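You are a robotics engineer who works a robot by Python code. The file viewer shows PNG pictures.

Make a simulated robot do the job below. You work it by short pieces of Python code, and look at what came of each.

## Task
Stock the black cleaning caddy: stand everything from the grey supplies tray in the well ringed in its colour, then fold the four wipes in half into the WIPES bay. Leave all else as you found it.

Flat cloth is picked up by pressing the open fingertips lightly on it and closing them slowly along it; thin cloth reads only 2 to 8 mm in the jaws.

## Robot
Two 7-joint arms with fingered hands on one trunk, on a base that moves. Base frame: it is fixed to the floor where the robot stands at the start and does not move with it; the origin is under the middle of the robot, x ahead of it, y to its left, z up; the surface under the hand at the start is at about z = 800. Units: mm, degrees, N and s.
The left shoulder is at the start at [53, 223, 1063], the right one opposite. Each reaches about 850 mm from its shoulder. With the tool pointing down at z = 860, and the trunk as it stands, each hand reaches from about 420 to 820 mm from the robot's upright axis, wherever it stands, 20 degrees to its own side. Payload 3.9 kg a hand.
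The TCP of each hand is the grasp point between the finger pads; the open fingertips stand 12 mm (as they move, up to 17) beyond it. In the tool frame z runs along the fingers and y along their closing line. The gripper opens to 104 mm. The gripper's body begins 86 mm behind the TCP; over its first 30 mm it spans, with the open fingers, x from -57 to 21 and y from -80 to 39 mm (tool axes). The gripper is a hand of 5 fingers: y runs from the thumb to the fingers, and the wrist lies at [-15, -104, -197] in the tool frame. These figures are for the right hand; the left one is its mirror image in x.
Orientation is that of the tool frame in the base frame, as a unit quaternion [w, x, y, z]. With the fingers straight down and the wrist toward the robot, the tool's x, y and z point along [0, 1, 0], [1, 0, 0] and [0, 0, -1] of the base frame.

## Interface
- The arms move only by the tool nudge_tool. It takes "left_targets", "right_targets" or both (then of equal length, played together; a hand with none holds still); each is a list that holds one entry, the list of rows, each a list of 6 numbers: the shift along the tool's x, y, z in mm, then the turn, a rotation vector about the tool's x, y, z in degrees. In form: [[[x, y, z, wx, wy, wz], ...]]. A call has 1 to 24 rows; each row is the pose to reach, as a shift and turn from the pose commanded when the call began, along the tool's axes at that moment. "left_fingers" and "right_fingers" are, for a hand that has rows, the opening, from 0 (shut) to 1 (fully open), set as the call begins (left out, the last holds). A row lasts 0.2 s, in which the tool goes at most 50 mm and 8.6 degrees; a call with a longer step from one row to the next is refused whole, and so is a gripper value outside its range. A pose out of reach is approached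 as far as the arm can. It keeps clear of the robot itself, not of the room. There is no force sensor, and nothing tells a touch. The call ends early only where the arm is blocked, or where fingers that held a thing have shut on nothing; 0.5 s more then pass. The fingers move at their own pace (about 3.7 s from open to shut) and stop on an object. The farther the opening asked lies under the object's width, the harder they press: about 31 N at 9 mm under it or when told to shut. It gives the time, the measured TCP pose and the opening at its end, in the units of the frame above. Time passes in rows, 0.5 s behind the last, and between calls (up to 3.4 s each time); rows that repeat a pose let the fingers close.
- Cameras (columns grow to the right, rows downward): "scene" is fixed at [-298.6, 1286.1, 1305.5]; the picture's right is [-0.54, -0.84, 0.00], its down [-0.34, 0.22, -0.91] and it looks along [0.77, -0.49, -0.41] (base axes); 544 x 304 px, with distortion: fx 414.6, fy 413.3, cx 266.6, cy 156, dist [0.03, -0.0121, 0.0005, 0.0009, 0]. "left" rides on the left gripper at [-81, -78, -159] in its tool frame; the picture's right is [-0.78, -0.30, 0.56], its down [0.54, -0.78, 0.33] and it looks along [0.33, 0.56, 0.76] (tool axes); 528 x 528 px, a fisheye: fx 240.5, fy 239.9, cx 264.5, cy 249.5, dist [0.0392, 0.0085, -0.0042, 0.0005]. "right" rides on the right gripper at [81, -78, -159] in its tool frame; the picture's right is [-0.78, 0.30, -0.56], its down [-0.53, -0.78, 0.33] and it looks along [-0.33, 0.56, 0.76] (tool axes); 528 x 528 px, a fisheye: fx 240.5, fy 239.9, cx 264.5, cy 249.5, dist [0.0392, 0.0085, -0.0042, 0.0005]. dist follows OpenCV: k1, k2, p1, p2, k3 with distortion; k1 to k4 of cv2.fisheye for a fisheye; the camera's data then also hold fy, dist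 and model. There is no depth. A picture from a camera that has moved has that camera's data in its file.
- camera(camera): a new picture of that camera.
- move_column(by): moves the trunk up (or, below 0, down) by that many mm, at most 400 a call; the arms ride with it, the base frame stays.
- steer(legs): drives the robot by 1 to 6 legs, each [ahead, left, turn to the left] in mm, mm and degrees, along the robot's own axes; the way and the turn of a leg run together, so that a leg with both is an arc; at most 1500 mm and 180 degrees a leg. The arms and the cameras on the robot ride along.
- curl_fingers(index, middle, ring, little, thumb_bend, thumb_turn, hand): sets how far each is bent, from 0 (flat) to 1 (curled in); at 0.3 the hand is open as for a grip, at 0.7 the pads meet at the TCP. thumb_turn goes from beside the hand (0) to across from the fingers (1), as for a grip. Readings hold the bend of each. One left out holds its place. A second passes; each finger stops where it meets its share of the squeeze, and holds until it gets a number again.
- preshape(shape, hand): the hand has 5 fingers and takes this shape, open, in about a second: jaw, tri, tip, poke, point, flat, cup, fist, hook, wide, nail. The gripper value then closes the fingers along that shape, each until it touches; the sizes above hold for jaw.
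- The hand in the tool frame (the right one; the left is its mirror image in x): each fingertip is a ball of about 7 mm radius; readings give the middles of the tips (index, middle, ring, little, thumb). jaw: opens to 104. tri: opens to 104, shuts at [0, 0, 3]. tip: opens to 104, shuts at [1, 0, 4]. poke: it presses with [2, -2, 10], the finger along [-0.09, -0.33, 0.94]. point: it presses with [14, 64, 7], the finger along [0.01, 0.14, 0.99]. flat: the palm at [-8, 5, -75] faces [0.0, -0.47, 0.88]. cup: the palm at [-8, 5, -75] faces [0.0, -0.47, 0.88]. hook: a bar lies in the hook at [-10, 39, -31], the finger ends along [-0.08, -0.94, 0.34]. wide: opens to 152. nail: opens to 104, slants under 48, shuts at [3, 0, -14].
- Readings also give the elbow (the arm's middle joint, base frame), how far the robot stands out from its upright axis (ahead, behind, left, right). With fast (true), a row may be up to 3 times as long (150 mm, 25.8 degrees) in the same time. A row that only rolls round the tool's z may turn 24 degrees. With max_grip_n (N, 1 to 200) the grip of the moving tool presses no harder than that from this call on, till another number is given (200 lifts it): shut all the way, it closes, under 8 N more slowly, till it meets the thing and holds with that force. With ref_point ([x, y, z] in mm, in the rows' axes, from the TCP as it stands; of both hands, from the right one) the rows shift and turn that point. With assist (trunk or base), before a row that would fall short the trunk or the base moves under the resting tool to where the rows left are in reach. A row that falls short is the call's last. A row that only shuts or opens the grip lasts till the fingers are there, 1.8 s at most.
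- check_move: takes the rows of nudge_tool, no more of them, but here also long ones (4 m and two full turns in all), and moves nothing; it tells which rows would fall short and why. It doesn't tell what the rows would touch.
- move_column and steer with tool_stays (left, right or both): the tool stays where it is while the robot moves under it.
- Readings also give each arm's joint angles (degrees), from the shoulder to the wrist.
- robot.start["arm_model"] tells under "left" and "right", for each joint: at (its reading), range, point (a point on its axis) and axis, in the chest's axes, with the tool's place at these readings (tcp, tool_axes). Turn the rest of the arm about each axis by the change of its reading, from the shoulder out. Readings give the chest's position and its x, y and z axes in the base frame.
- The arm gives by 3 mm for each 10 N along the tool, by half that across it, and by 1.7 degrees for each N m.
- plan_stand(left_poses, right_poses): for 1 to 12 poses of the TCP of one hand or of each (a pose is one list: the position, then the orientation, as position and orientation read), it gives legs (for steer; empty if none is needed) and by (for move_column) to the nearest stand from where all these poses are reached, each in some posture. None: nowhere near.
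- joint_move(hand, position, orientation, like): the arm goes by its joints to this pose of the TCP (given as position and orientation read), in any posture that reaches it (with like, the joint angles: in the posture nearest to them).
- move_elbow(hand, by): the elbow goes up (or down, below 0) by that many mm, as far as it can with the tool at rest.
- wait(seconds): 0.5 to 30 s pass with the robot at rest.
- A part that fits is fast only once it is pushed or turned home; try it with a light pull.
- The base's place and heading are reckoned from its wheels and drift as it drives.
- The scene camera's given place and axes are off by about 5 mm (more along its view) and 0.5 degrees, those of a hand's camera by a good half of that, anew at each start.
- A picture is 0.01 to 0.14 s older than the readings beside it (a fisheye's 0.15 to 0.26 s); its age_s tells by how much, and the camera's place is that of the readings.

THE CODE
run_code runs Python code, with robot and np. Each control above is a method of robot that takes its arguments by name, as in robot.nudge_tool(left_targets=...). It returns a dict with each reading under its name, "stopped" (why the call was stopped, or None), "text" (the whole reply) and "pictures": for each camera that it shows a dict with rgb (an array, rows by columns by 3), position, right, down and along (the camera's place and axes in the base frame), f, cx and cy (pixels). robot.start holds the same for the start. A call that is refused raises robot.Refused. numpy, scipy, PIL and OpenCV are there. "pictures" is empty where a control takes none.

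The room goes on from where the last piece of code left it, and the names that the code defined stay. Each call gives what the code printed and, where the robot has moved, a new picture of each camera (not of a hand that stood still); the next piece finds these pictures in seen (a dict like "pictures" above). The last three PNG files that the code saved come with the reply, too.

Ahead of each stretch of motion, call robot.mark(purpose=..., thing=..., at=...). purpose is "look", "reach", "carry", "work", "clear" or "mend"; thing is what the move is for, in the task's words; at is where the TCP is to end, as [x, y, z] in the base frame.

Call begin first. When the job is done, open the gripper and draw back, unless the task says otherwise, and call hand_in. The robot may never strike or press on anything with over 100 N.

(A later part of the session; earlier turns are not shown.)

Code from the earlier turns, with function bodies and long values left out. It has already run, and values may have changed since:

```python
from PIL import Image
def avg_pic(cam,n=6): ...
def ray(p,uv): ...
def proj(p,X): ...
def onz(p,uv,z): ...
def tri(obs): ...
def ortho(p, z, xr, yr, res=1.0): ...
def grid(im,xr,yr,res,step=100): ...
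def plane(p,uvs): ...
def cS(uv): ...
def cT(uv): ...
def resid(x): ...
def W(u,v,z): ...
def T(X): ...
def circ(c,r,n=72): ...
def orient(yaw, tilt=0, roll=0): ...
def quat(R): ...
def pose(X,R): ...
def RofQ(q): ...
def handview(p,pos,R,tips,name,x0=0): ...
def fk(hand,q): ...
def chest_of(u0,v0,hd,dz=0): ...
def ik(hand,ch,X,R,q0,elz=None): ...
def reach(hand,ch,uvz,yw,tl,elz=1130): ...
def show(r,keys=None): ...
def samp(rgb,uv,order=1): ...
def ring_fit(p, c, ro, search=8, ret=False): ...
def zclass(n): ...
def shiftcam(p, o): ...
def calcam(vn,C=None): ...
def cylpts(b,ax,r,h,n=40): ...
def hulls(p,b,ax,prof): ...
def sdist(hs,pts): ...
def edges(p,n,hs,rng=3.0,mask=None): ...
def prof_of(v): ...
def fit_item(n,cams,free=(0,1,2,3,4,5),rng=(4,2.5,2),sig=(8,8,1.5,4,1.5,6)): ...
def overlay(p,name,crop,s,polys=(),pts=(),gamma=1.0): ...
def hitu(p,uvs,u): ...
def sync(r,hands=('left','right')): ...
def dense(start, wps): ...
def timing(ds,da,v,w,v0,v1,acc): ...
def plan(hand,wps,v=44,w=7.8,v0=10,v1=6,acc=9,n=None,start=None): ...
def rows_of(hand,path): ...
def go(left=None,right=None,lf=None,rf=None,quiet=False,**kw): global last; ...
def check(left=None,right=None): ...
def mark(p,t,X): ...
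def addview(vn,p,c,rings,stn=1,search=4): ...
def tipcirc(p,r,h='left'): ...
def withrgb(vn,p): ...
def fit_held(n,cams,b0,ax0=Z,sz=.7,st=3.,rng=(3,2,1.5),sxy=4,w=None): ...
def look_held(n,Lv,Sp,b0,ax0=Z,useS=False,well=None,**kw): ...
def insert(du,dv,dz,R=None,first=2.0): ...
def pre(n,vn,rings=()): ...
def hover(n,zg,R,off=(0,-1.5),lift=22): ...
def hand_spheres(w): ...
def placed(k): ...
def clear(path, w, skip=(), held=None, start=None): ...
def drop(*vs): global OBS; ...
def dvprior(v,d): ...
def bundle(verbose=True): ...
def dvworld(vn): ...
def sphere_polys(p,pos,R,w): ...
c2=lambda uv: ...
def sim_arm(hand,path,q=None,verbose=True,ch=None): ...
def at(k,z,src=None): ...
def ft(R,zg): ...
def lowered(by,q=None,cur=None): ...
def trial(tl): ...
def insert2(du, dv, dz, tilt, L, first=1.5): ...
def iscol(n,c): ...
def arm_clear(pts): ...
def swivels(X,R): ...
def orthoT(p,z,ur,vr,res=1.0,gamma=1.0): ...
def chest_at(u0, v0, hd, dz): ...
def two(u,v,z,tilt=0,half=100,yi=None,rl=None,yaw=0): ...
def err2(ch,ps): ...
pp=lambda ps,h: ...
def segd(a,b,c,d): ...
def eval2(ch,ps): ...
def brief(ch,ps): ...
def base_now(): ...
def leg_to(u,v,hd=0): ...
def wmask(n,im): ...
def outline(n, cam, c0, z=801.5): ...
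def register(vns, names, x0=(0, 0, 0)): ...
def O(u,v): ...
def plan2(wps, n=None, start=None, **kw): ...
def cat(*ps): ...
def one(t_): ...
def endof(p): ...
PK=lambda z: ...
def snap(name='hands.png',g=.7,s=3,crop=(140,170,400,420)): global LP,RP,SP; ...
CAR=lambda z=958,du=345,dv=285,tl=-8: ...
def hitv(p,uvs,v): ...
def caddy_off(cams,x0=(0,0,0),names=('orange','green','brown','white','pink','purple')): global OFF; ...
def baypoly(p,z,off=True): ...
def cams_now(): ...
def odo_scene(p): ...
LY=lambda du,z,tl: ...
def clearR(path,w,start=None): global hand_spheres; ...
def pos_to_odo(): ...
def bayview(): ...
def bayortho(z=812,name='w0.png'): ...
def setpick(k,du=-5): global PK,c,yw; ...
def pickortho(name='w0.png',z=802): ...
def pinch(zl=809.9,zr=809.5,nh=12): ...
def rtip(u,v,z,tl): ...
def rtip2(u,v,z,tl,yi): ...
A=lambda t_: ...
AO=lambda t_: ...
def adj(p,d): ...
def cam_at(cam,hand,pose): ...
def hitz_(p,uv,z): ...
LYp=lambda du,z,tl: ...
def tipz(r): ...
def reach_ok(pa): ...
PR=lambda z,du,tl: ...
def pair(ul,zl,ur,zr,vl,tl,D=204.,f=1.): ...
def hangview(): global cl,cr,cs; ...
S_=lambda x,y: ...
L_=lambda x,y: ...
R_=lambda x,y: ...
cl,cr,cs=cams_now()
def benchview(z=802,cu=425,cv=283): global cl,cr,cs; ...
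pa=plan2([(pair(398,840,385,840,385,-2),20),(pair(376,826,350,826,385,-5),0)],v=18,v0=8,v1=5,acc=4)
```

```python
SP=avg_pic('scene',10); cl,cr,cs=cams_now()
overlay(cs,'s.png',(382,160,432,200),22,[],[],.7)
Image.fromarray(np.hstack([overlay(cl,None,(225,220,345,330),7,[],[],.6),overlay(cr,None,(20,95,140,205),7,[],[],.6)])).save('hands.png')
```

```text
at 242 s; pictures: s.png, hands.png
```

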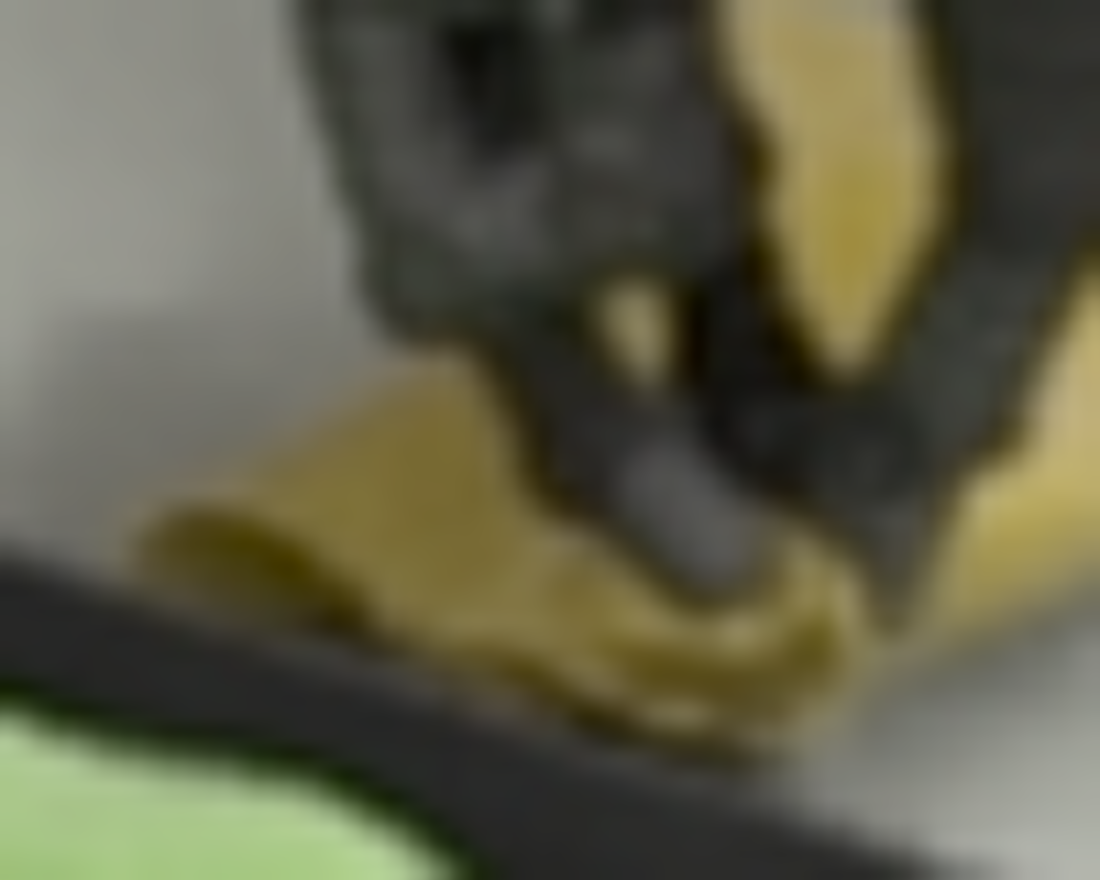

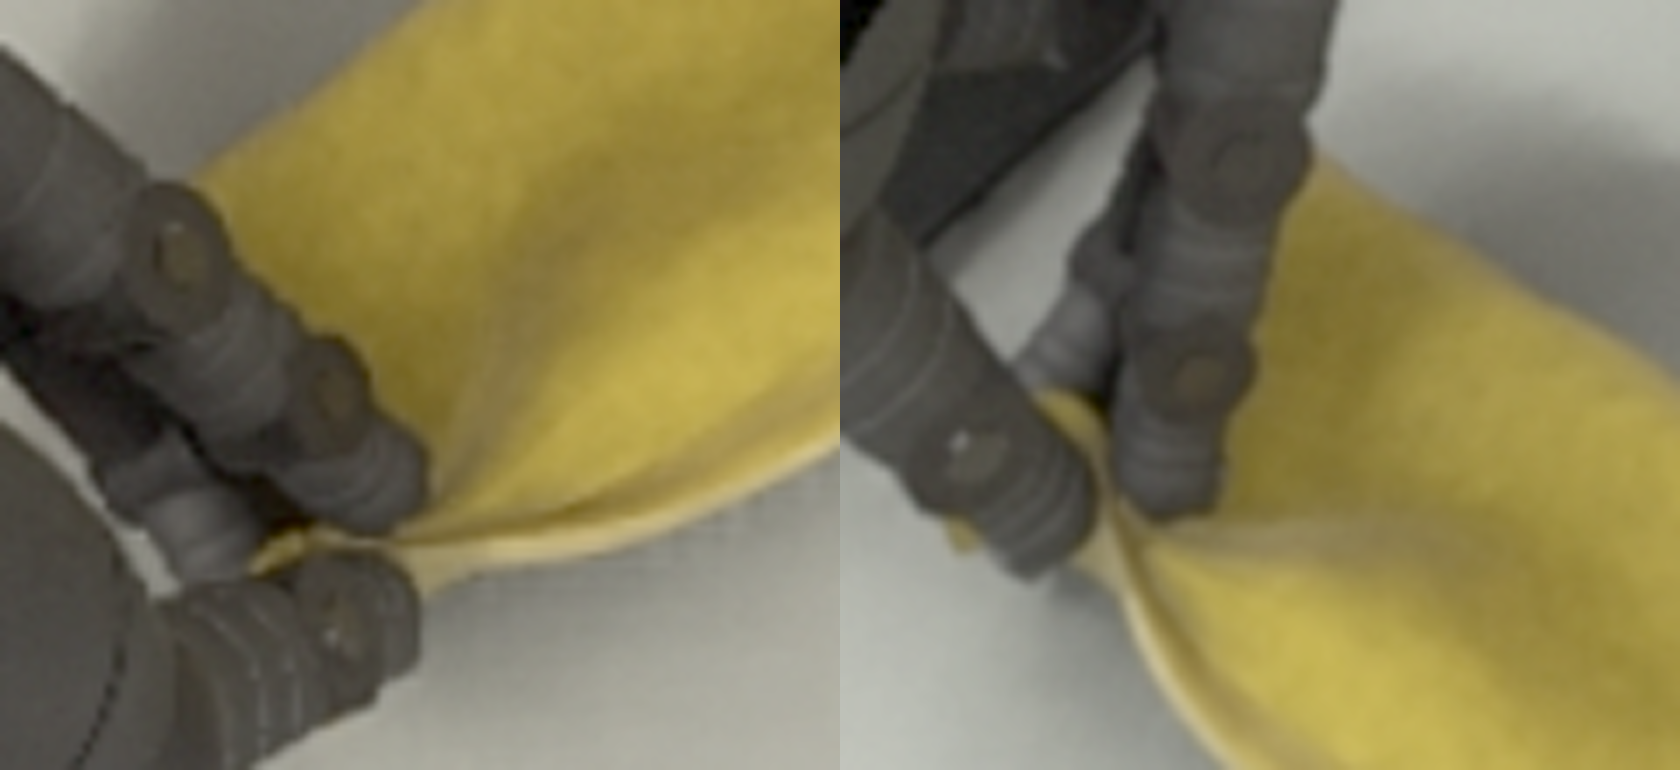

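```python
pa=plan2([(pair(320,832,338,828,385,-6),0)],v=16,v0=8,v1=5,acc=4)
print([(T(a[0]).round(0).tolist(),T(b[0]).round(0).tolist()) for a,b in zip(pa['left'],pa['right'])])
sim_arm('left',pa['left'])
if reach_ok(pa):
    r=go(**pa); benchview(cu=400)
```

```text
[([366.0, 385.0, 827.0], [347.0, 182.0, 826.0]), ([352.0, 385.0, 829.0], [345.0, 182.0, 827.0]), ([338.0, 385.0, 830.0], [342.0, 182.0, 827.0]), ([327.0, 385.0, 831.0], [340.0, 182.0, 828.0]), ([320.0, 385.0, 832.0], [338.0, 182.0, 828.0])]
  arm: shelf (188, 0.0, [366.0, 385.0, 827.0], [285.0, 287.0, 1300.0]) err 0.0 end q [150.   7. 132. 141. 112.  48.  36.] elbow [ 277.  281. 1310.] min q4 131
every row is in reach
left fingertips at
left rows 5 t 243.4 at [319.4 383.2 832.7] err [-0.6 -1.8  0.7] [0.14 0.05 0.04] open 0.0 elbow [ 273.  278. 1313.] q [150.5, 6.4, 132.1, 141.4, 112.2, 47.4, 35.5]
right rows 5 t 243.4 at [338.4 180.7 827.9] err [ 0.4 -1.1 -0.1] [ 0.23 -0.24  0.25] open 0.0 elbow [ 382. -144. 1038.] q [93.6, -9.8, -93.0, 107.9, -126.7, 95.2, -69.6]
at 243 s; pictures: scene, right, left, s.png, hands.png, w0.png
```

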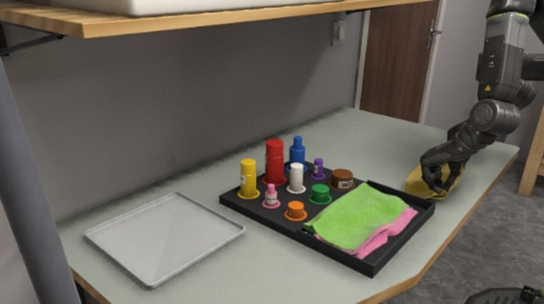

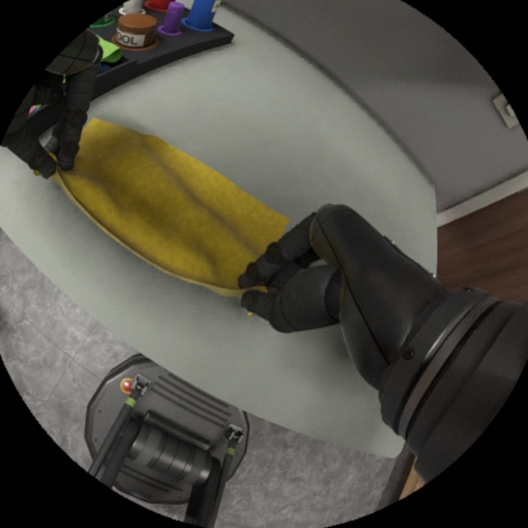

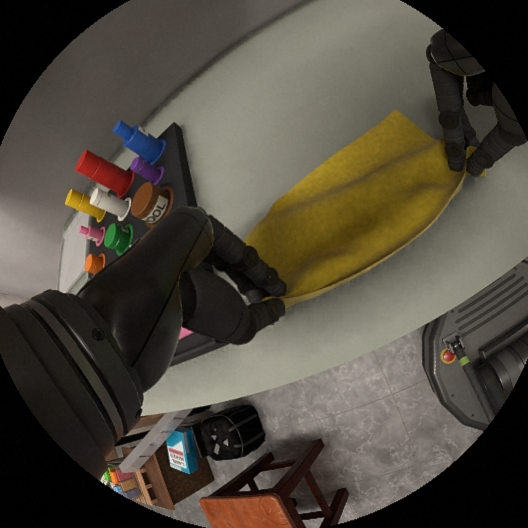

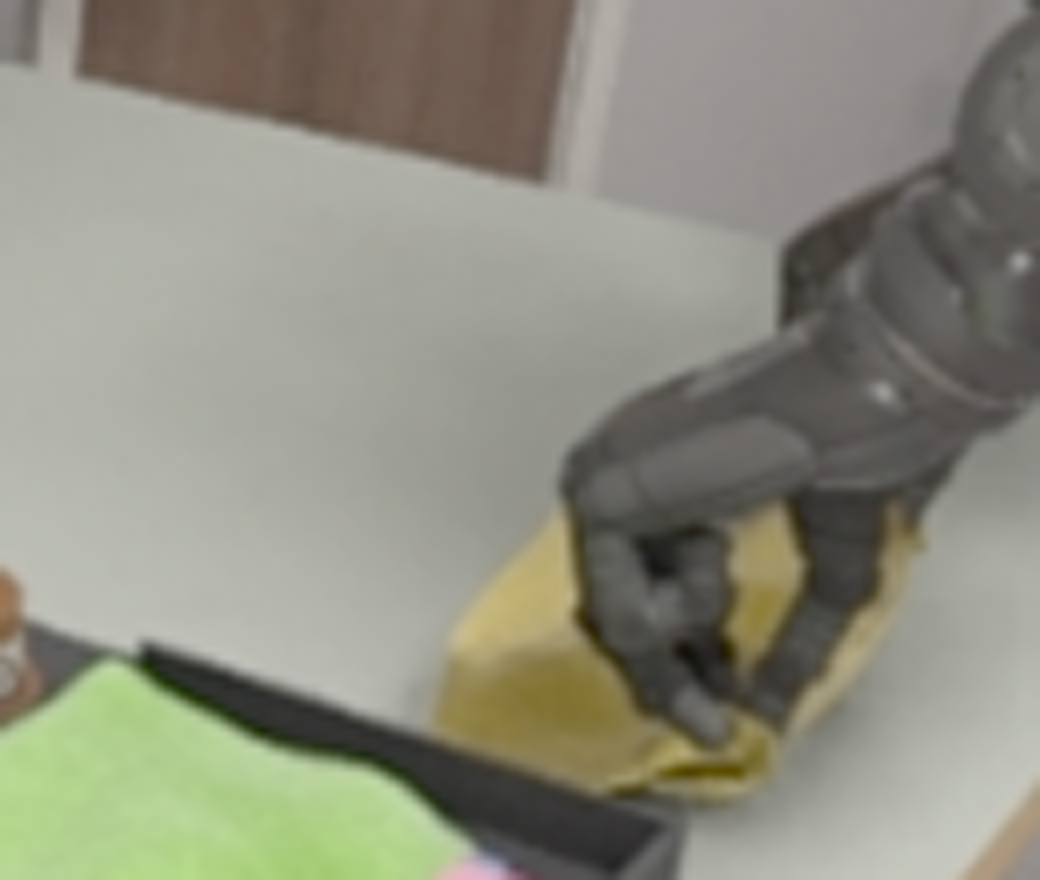

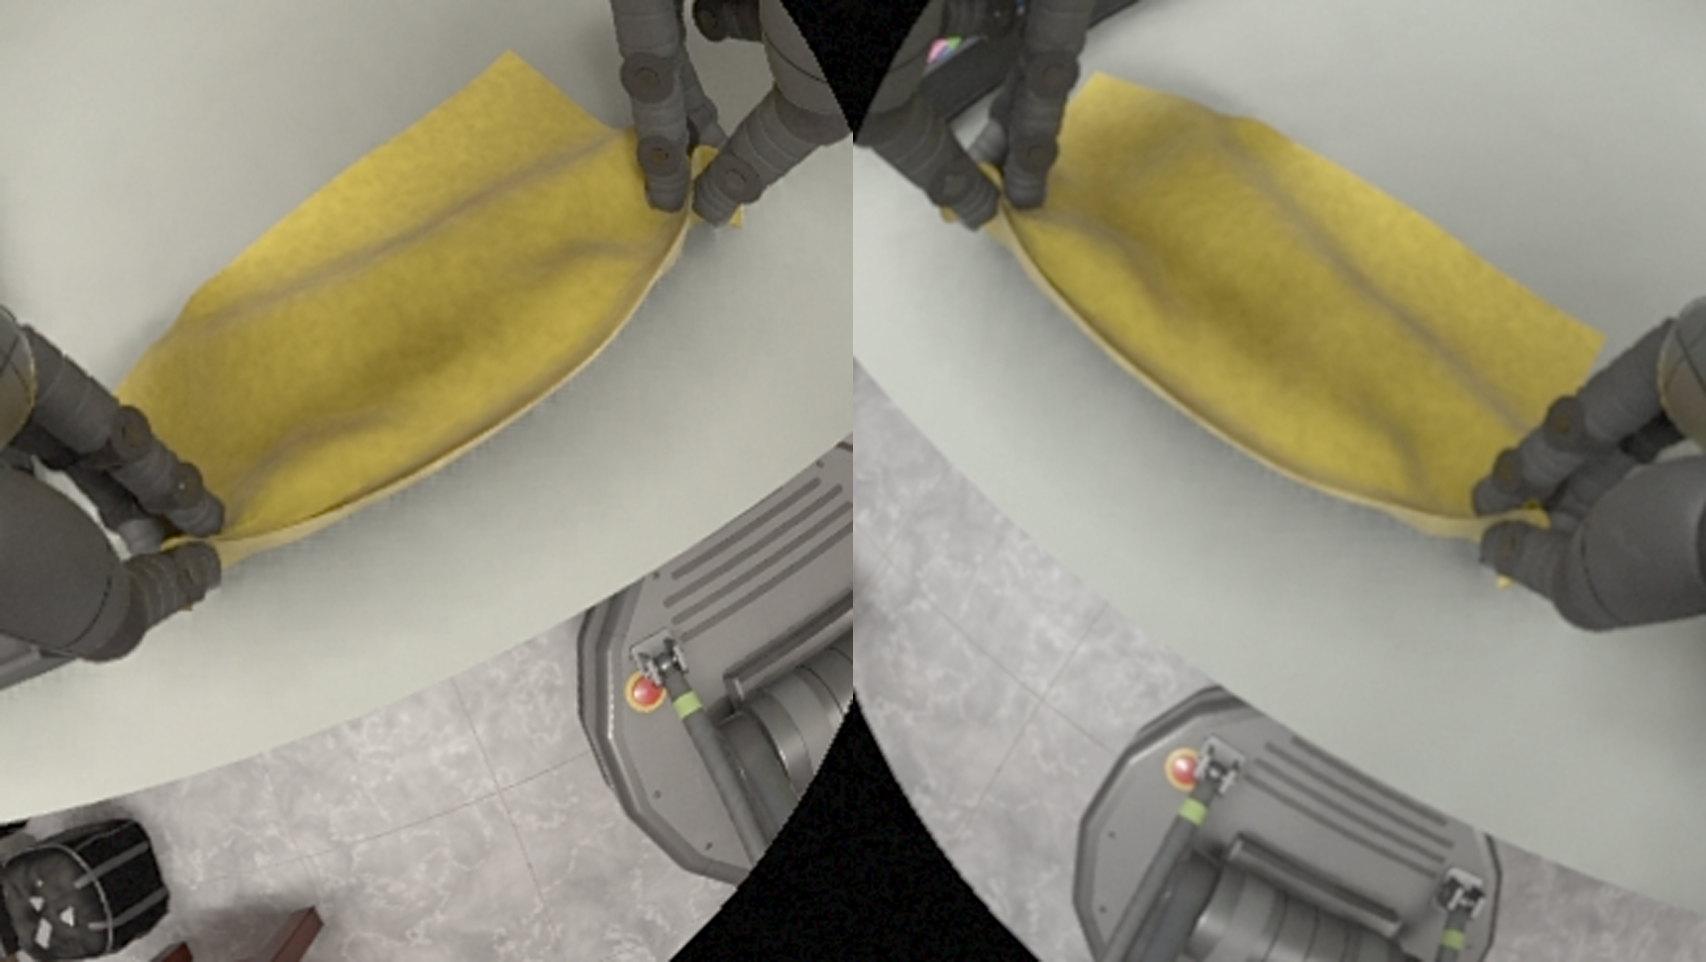

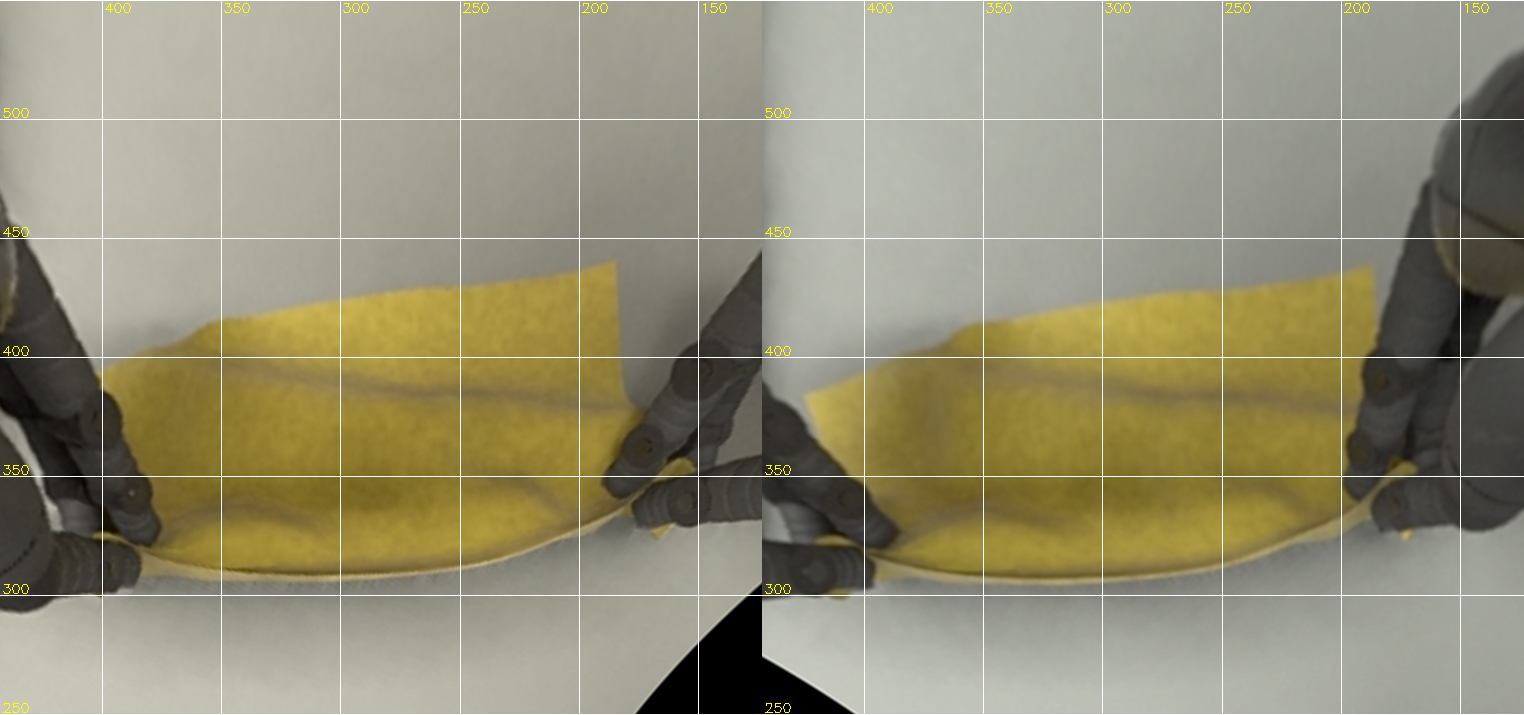

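```python
pa=cat(*[one(pair(320,832+dz,338,828+dz,385,-6)) for dz in(.3,1,2.5,6)])
pa=cat(pa,plan2([(pair(324,858,345,856,387,-8),12),(pair(351,850,402,850,402,-15,D=210),0)],start=endof(pa),v=20,v0=9,v1=5,acc=5))
print(len(pa['left'])); clear(pa['left'],28)
if reach_ok(pa):
    mark('mend','yellow wipe',W(351,402,816)); r=go(**pa,lf=28/102,rf=28/102); tipz(r); benchview(cu=400)
```

```text
10
clearance {}
every row is in reach
left fingertips at
left rows 10 t 246.4 at [350.9 400.  850.5] err [-0.1 -2.   0.5] [ 0.34  0.01 -0.2 ] open 27.8 elbow [ 269.  252. 1321.] q [151.9, 2.0, 134.6, 130.9, 92.1, 36.2, 71.4]
right rows 10 t 246.4 at [401.8 197.5 849.7] err [-0.2 -0.8 -0.3] [ 0.23 -0.06  0.2 ] open 27.3 elbow [ 385. -152. 1049.] q [95.1, -8.4, -86.9, 90.1, -114.8, 85.8, -96.7]
left [[371.7, 395.7, 841.8], [369.0, 412.6, 839.9], [328.3, 395.3, 853.8]]
right [[419.0, 212.9, 841.5], [422.9, 194.6, 839.7], [380.7, 191.0, 852.5]]
at 246 s; pictures: scene, right, left, s.png, hands.png, w0.png
```

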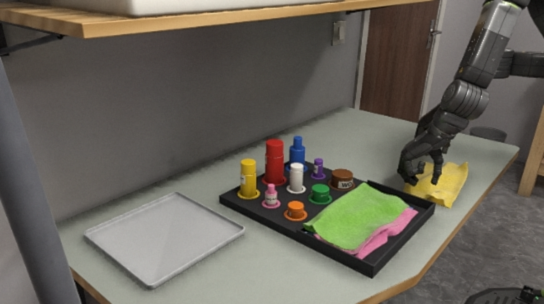

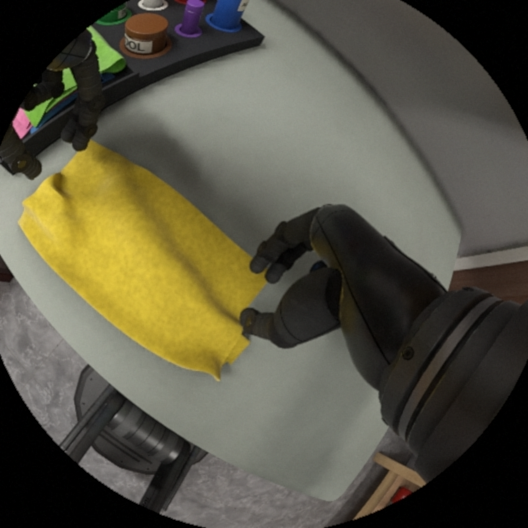

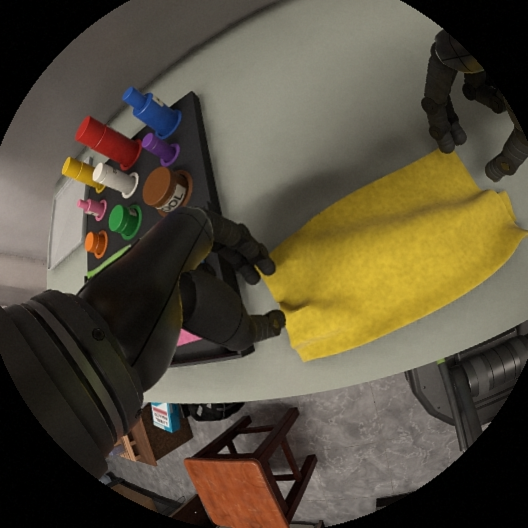

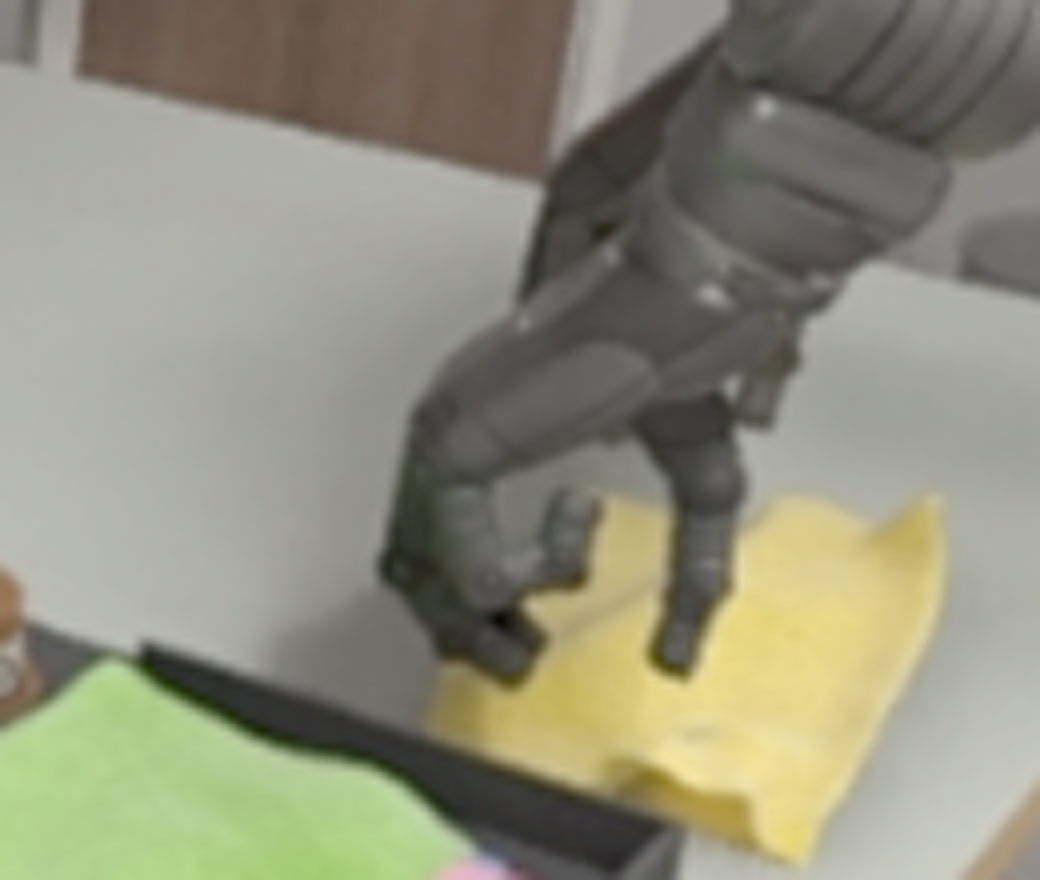

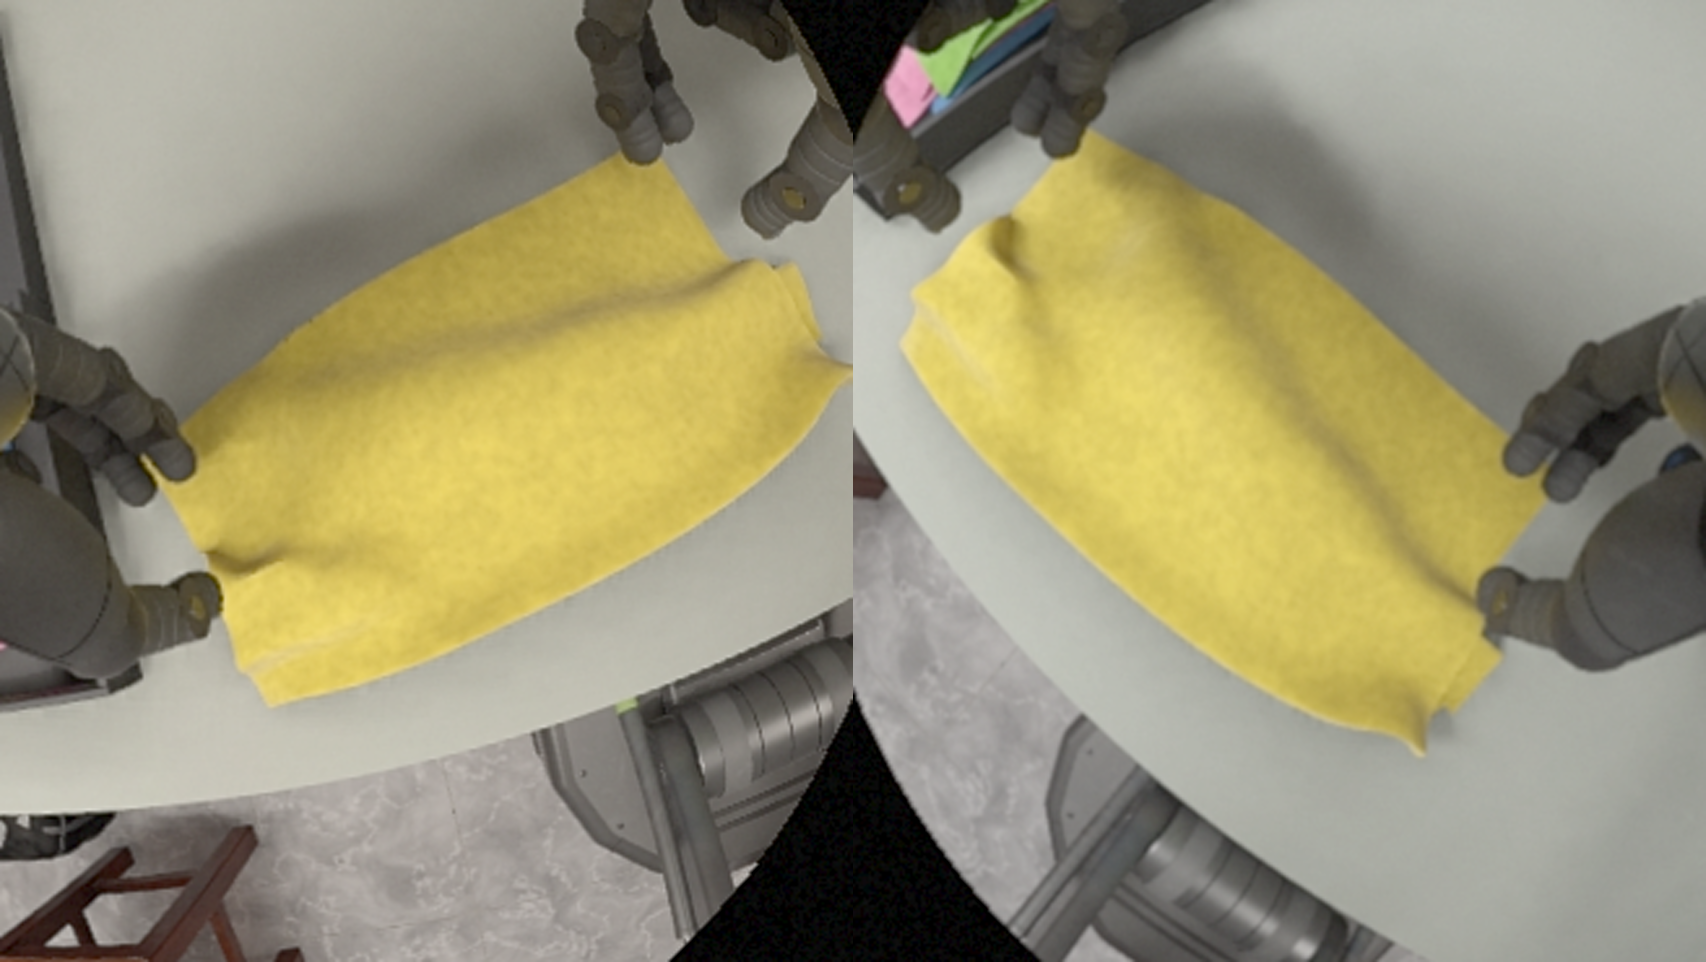

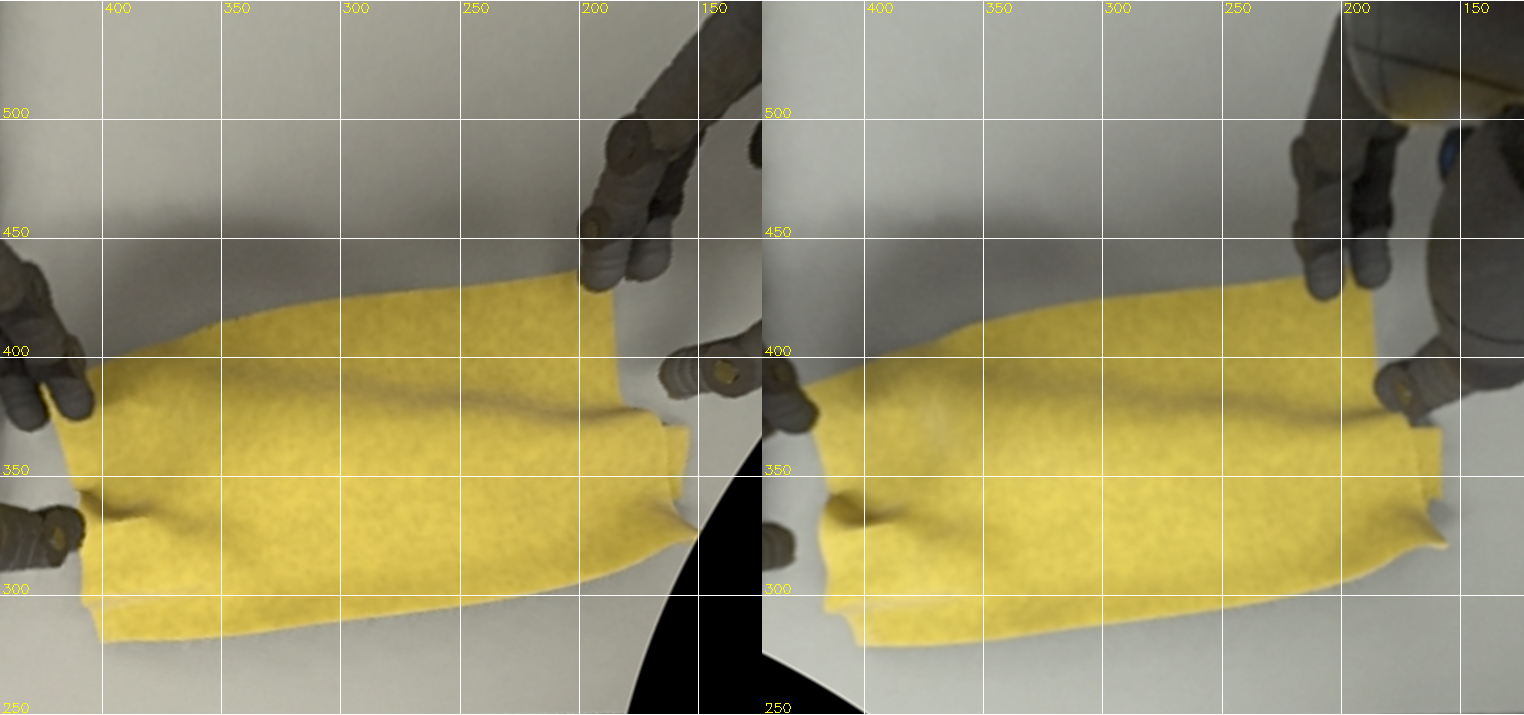

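```python
Q=lambda ul,ur,vl,z,D=208:pair(ul,z,ur,z,vl,-15,D=D)
pa=cat(plan2([(Q(353,402,399,824),0)],v=14,v0=8,v1=6,acc=5),one(Q(353,402,399,819)),one(Q(353,402,399,816.2)))
pa=cat(pa,plan2([(Q(440,462,388,816.2),30),(Q(520,522,383,816.2),20),(Q(574,574,382,816.2),0)],start=endof(pa),v=20,v0=5,v1=6,acc=4))
print(len(pa['left'])); clear(pa['left'],28); sim_arm('left',pa['left']); sim_arm('right',pa['right'])
if reach_ok(pa):
    mark('mend','yellow wipe',pa['left'][-1][0]); r=go(**pa); tipz(r); benchview(cu=480)
```

```text
19
clearance {'brown': 39}
  arm: shelf (98, 0.4, [574.0, 382.0, 816.0], [361.0, 231.0, 1207.0]) err 0.0 end q [127.  -1. 141.  83.  74.  46. 108.] elbow [ 361.  231. 1207.] min q4 83
  arm: shelf (142, 1.0, [568.0, 174.0, 816.0], [378.0, -129.0, 1036.0]) err 0.0 end q [  93.  -13.  -87.   51. -115.   76. -114.] elbow [ 377. -125. 1036.] min q4 51
every row is in reach
left fingertips at
left rows 19 t 250.6 at [574.4 379.1 818. ] err [ 0.4 -2.9  1.8] [-0.02  0.13 -0.13] open 28.1 elbow [ 357.  231. 1213.] q [127.7, -1.3, 142.5, 83.3, 72.8, 44.7, 108.8]
right rows 19 t 250.6 at [573.8 173.3 817.1] err [-0.2 -0.7  0.9] [0.21 0.17 0.11] open 27.8 elbow [ 377. -129. 1038.] q [93.1, -12.5, -87.6, 52.6, -114.4, 75.7, -113.6]
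left [[593.9, 368.4, 809.2], [594.5, 386.4, 807.8], [551.4, 379.9, 821.4]]
right [[592.4, 183.0, 808.7], [593.5, 165.3, 807.0], [551.8, 172.2, 820.0]]
at 251 s; pictures: scene, right, left, s.png, hands.png, w0.png
```

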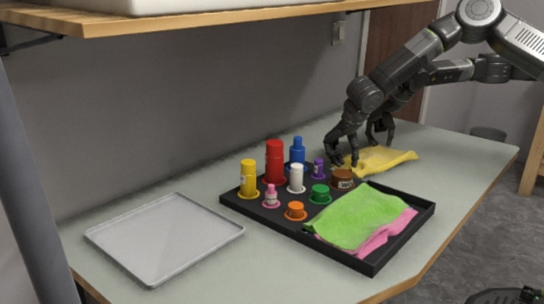

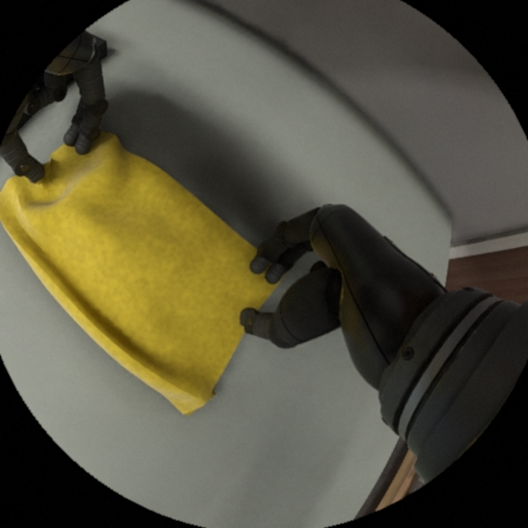

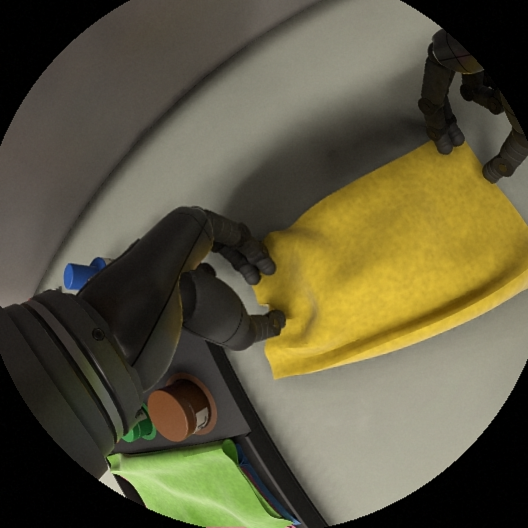

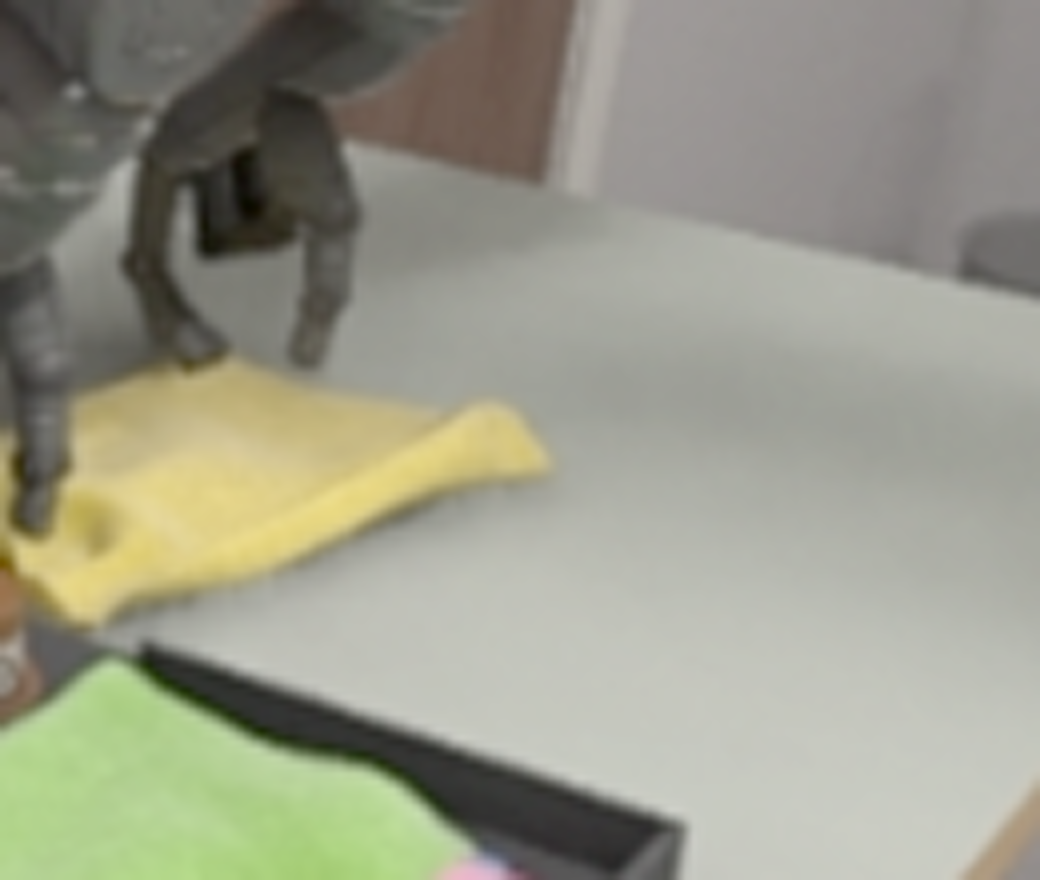

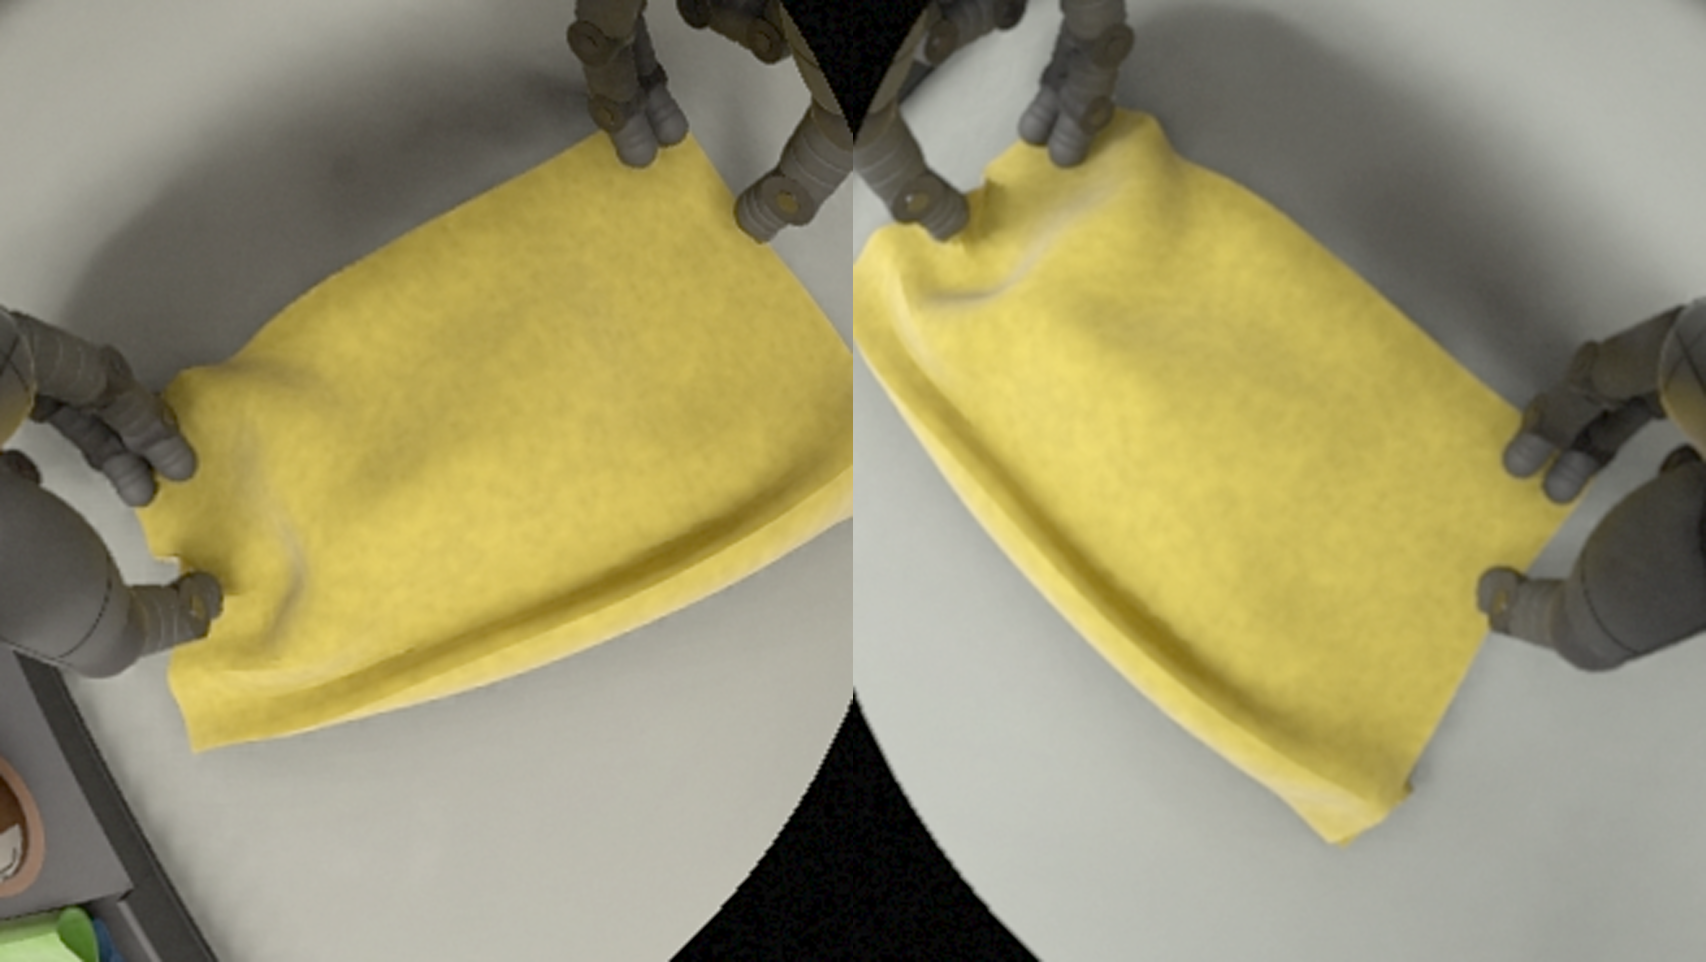

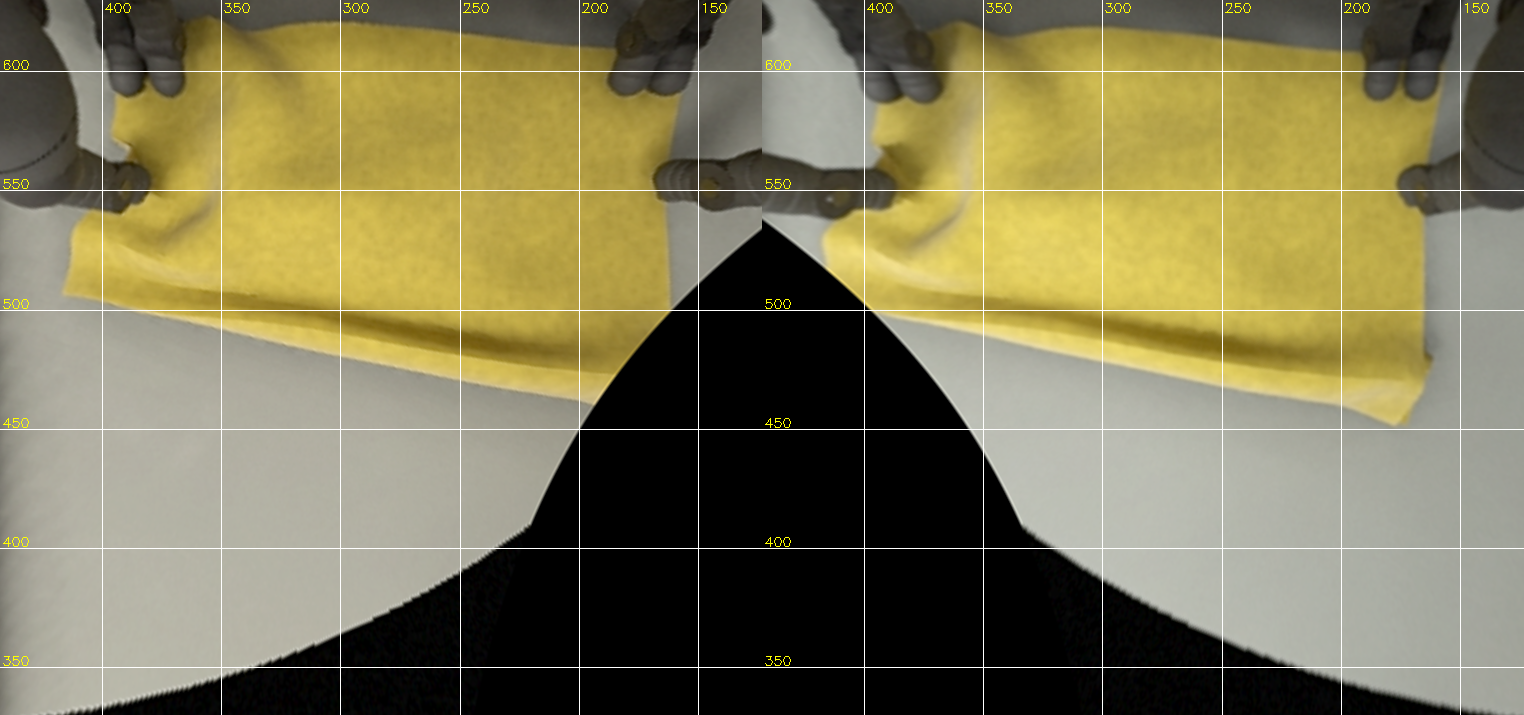

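```python
for tl in(12,20):
  for u in(700,740,780):
    t_=pair(u,814,u-6,814,372,tl,D=210)
    print(tl,u); sim_arm('left',[t_['left']]); sim_arm('right',[t_['right']]); reach_ok(one(t_))
```

```text
12 700
  arm: shelf (110, 0.1, [700.0, 372.0, 814.0], [378.0, 243.0, 1160.0]) err 0.0 end q [118.   1. 144.  71. 114.  41.  79.] elbow [ 378.  243. 1160.] min q4 71
  arm: shelf (190, 1.0, [694.0, 162.0, 814.0], [370.0, -106.0, 1032.0]) err 0.0 end q [  93.  -17. -100.   39. -134.   55. -105.] elbow [ 370. -106. 1032.] min q4 39
every row is in reach
left fingertips at
12 740
  arm: shelf (118, 0.1, [740.0, 372.0, 814.0], [384.0, 257.0, 1132.0]) err 0.0 end q [113.   3. 144.  57. 105.  38.  92.] elbow [ 384.  257. 1132.] min q4 57
  arm: shelf (194, 1.0, [734.0, 162.0, 814.0], [361.0, -89.0, 1017.0]) err 13.7 end q [  89.  -20.  -90.   27. -139.   48. -115.] elbow [ 361.  -89. 1017.] min q4 27
right hand would fall short: row 1 (row 1: joint 2 at its end (1 is at the shoulder); short by 21.0 mm and 3.0 degrees; the last pose is in reach with the trunk moved by -150.0 mm; with assist the robot looks for a place from which the rows are in reach)
left fingertips at the last pose, as now bent (base frame): [[640.0, 547.0, 816.0], [636.0, 565.0, 815.0], [593.0, 577.0, 866.0], [589.0, 587.0, 872.0], [595.0, 548.0, 807.0]]
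right fingertips at the last pose, as now bent (base frame): [[684.0, 363.0, 816.0], [689.0, 347.0, 815.0], [656.0, 317.0, 865.0], [658.0, 305.0, 871.0], [646.0, 343.0, 807.0]]
12 780
  arm: shelf (142, 0.2, [780.0, 372.0, 814.0], [387.0, 280.0, 1089.0]) err 0.0 end q [105.   7. 144.  37.  91.  36. 111.] elbow [ 387.  280. 1089.] min q4 37
  arm: shelf (200, 1.0, [774.0, 162.0, 814.0], [361.0, -89.0, 1015.0]) err 37.4 end q [  89.  -20.  -90.   21. -138.   41. -118.] elbow [ 361.  -89. 1015.] min q4 21
right hand would fall short: row 1 (row 1: joint 2 at its end (1 is at the shoulder); short by 90.0 mm and 12.0 degrees; the last pose is in reach with the trunk moved by -150.0 mm; with assist the robot looks for a place from which the rows are in reach)
left fingertips at the last pose, as now bent (base frame): [[678.0, 558.0, 816.0], [674.0, 576.0, 815.0], [632.0, 587.0, 866.0], [627.0, 598.0, 872.0], [633.0, 559.0, 807.0]]
right fingertips at the last pose, as now bent (base frame): [[722.0, 374.0, 816.0], [727.0, 358.0, 815.0], [695.0, 327.0, 865.0], [696.0, 316.0, 871.0], [684.0, 354.0, 807.0]]
20 700
  arm: shelf (111, 0.0, [700.0, 372.0, 814.0], [380.0, 237.0, 1154.0]) err 0.0 end q [117.  -0. 143.  77. 131.  47.  64.] elbow [ 380.  237. 1154.] min q4 77
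  arm: shelf (195, 0.0, [694.0, 162.0, 814.0], [375.0, -118.0, 1034.0]) err 0.0 end q [  94.  -15. -106.   48. -143.   56.  -92.] elbow [ 375. -118. 1034.] min q4 48
every row is in reach
left fingertips at
20 740
  arm: shelf (119, 0.0, [740.0, 372.0, 814.0], [385.0, 250.0, 1133.0]) err 0.0 end q [113.   2. 144.  64. 125.  41.  73.] elbow [ 385.  250. 1133.] min q4 64
  arm: shelf (213, 1.0, [734.0, 162.0, 814.0], [359.0, -89.0, 1005.0]) err 4.3 end q [  87.  -20.  -90.   29. -152.   48. -107.] elbow [ 359.  -89. 1005.] min q4 29
every row is in reach
left fingertips at
20 780
  arm: shelf (137, 0.0, [780.0, 372.0, 814.0], [388.0, 268.0, 1099.0]) err 0.0 end q [107.   5. 144.  48. 115.  36.  86.] elbow [ 388.  268. 1099.] min q4 48
  arm: shelf (217, 1.0, [774.0, 162.0, 814.0], [359.0, -89.0, 1005.0]) err 27.5 end q [  87.  -20.  -90.   23. -151.   40. -109.] elbow [ 359.  -89. 1005.] min q4 23
right hand would fall short: row 1 (row 1: joint 2 at its end (1 is at the shoulder); short by 61.0 mm and 10.0 degrees; the last pose is in reach with the trunk moved by -100.0 mm; with assist the robot looks for a place from which the rows are in reach)
left fingertips at the last pose, as now bent (base frame): [[678.0, 558.0, 819.0], [674.0, 576.0, 818.0], [625.0, 586.0, 863.0], [620.0, 596.0, 869.0], [634.0, 559.0, 804.0]]
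right fingertips at the last pose, as now bent (base frame): [[722.0, 374.0, 819.0], [727.0, 358.0, 818.0], [688.0, 326.0, 863.0], [689.0, 314.0, 868.0], [686.0, 354.0, 804.0]]
at 251 s; pictures: scene
```

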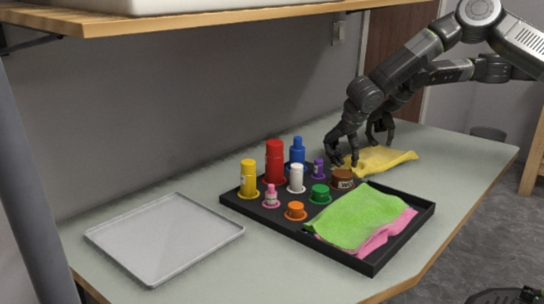

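```python
pa=plan2([(pair(578,836,577,836,383,-10,D=208),8),(pair(608,838,604,838,388,8,D=210),8),(pair(616,826,611,826,389,12,D=211),0)],v=20,v0=9,v1=6,acc=5)
print(len(pa['left'])); clear(pa['left'],28)
if reach_ok(pa):
    mark('mend','yellow wipe',W(616,389,814)); r=go(**pa); tipz(r); benchview(cu=560)
```

```text
6
clearance {}
every row is in reach
left fingertips at
left rows 6 t 252.5 at [615.8 387.1 826.8] err [-0.2 -1.9  0.8] [0.47 0.11 0.22] open 28.6 elbow [ 351.  255. 1222.] q [129.9, 3.1, 146.7, 94.3, 119.6, 45.0, 59.1]
right rows 6 t 252.5 at [610.6 177.2 826.9] err [-0.4 -0.9  0.9] [ 0.36 -0.19  0.36] open 28.4 elbow [ 382. -146. 1036.] q [93.5, -9.5, -96.5, 67.8, -142.2, 71.6, -91.5]
left [[637.0, 376.1, 827.8], [638.4, 394.0, 827.1], [593.8, 388.4, 819.4]]
right [[631.2, 186.4, 828.1], [633.2, 169.7, 827.5], [589.7, 176.5, 819.3]]
at 252 s; pictures: scene, right, left, s.png, hands.png, w0.png
```

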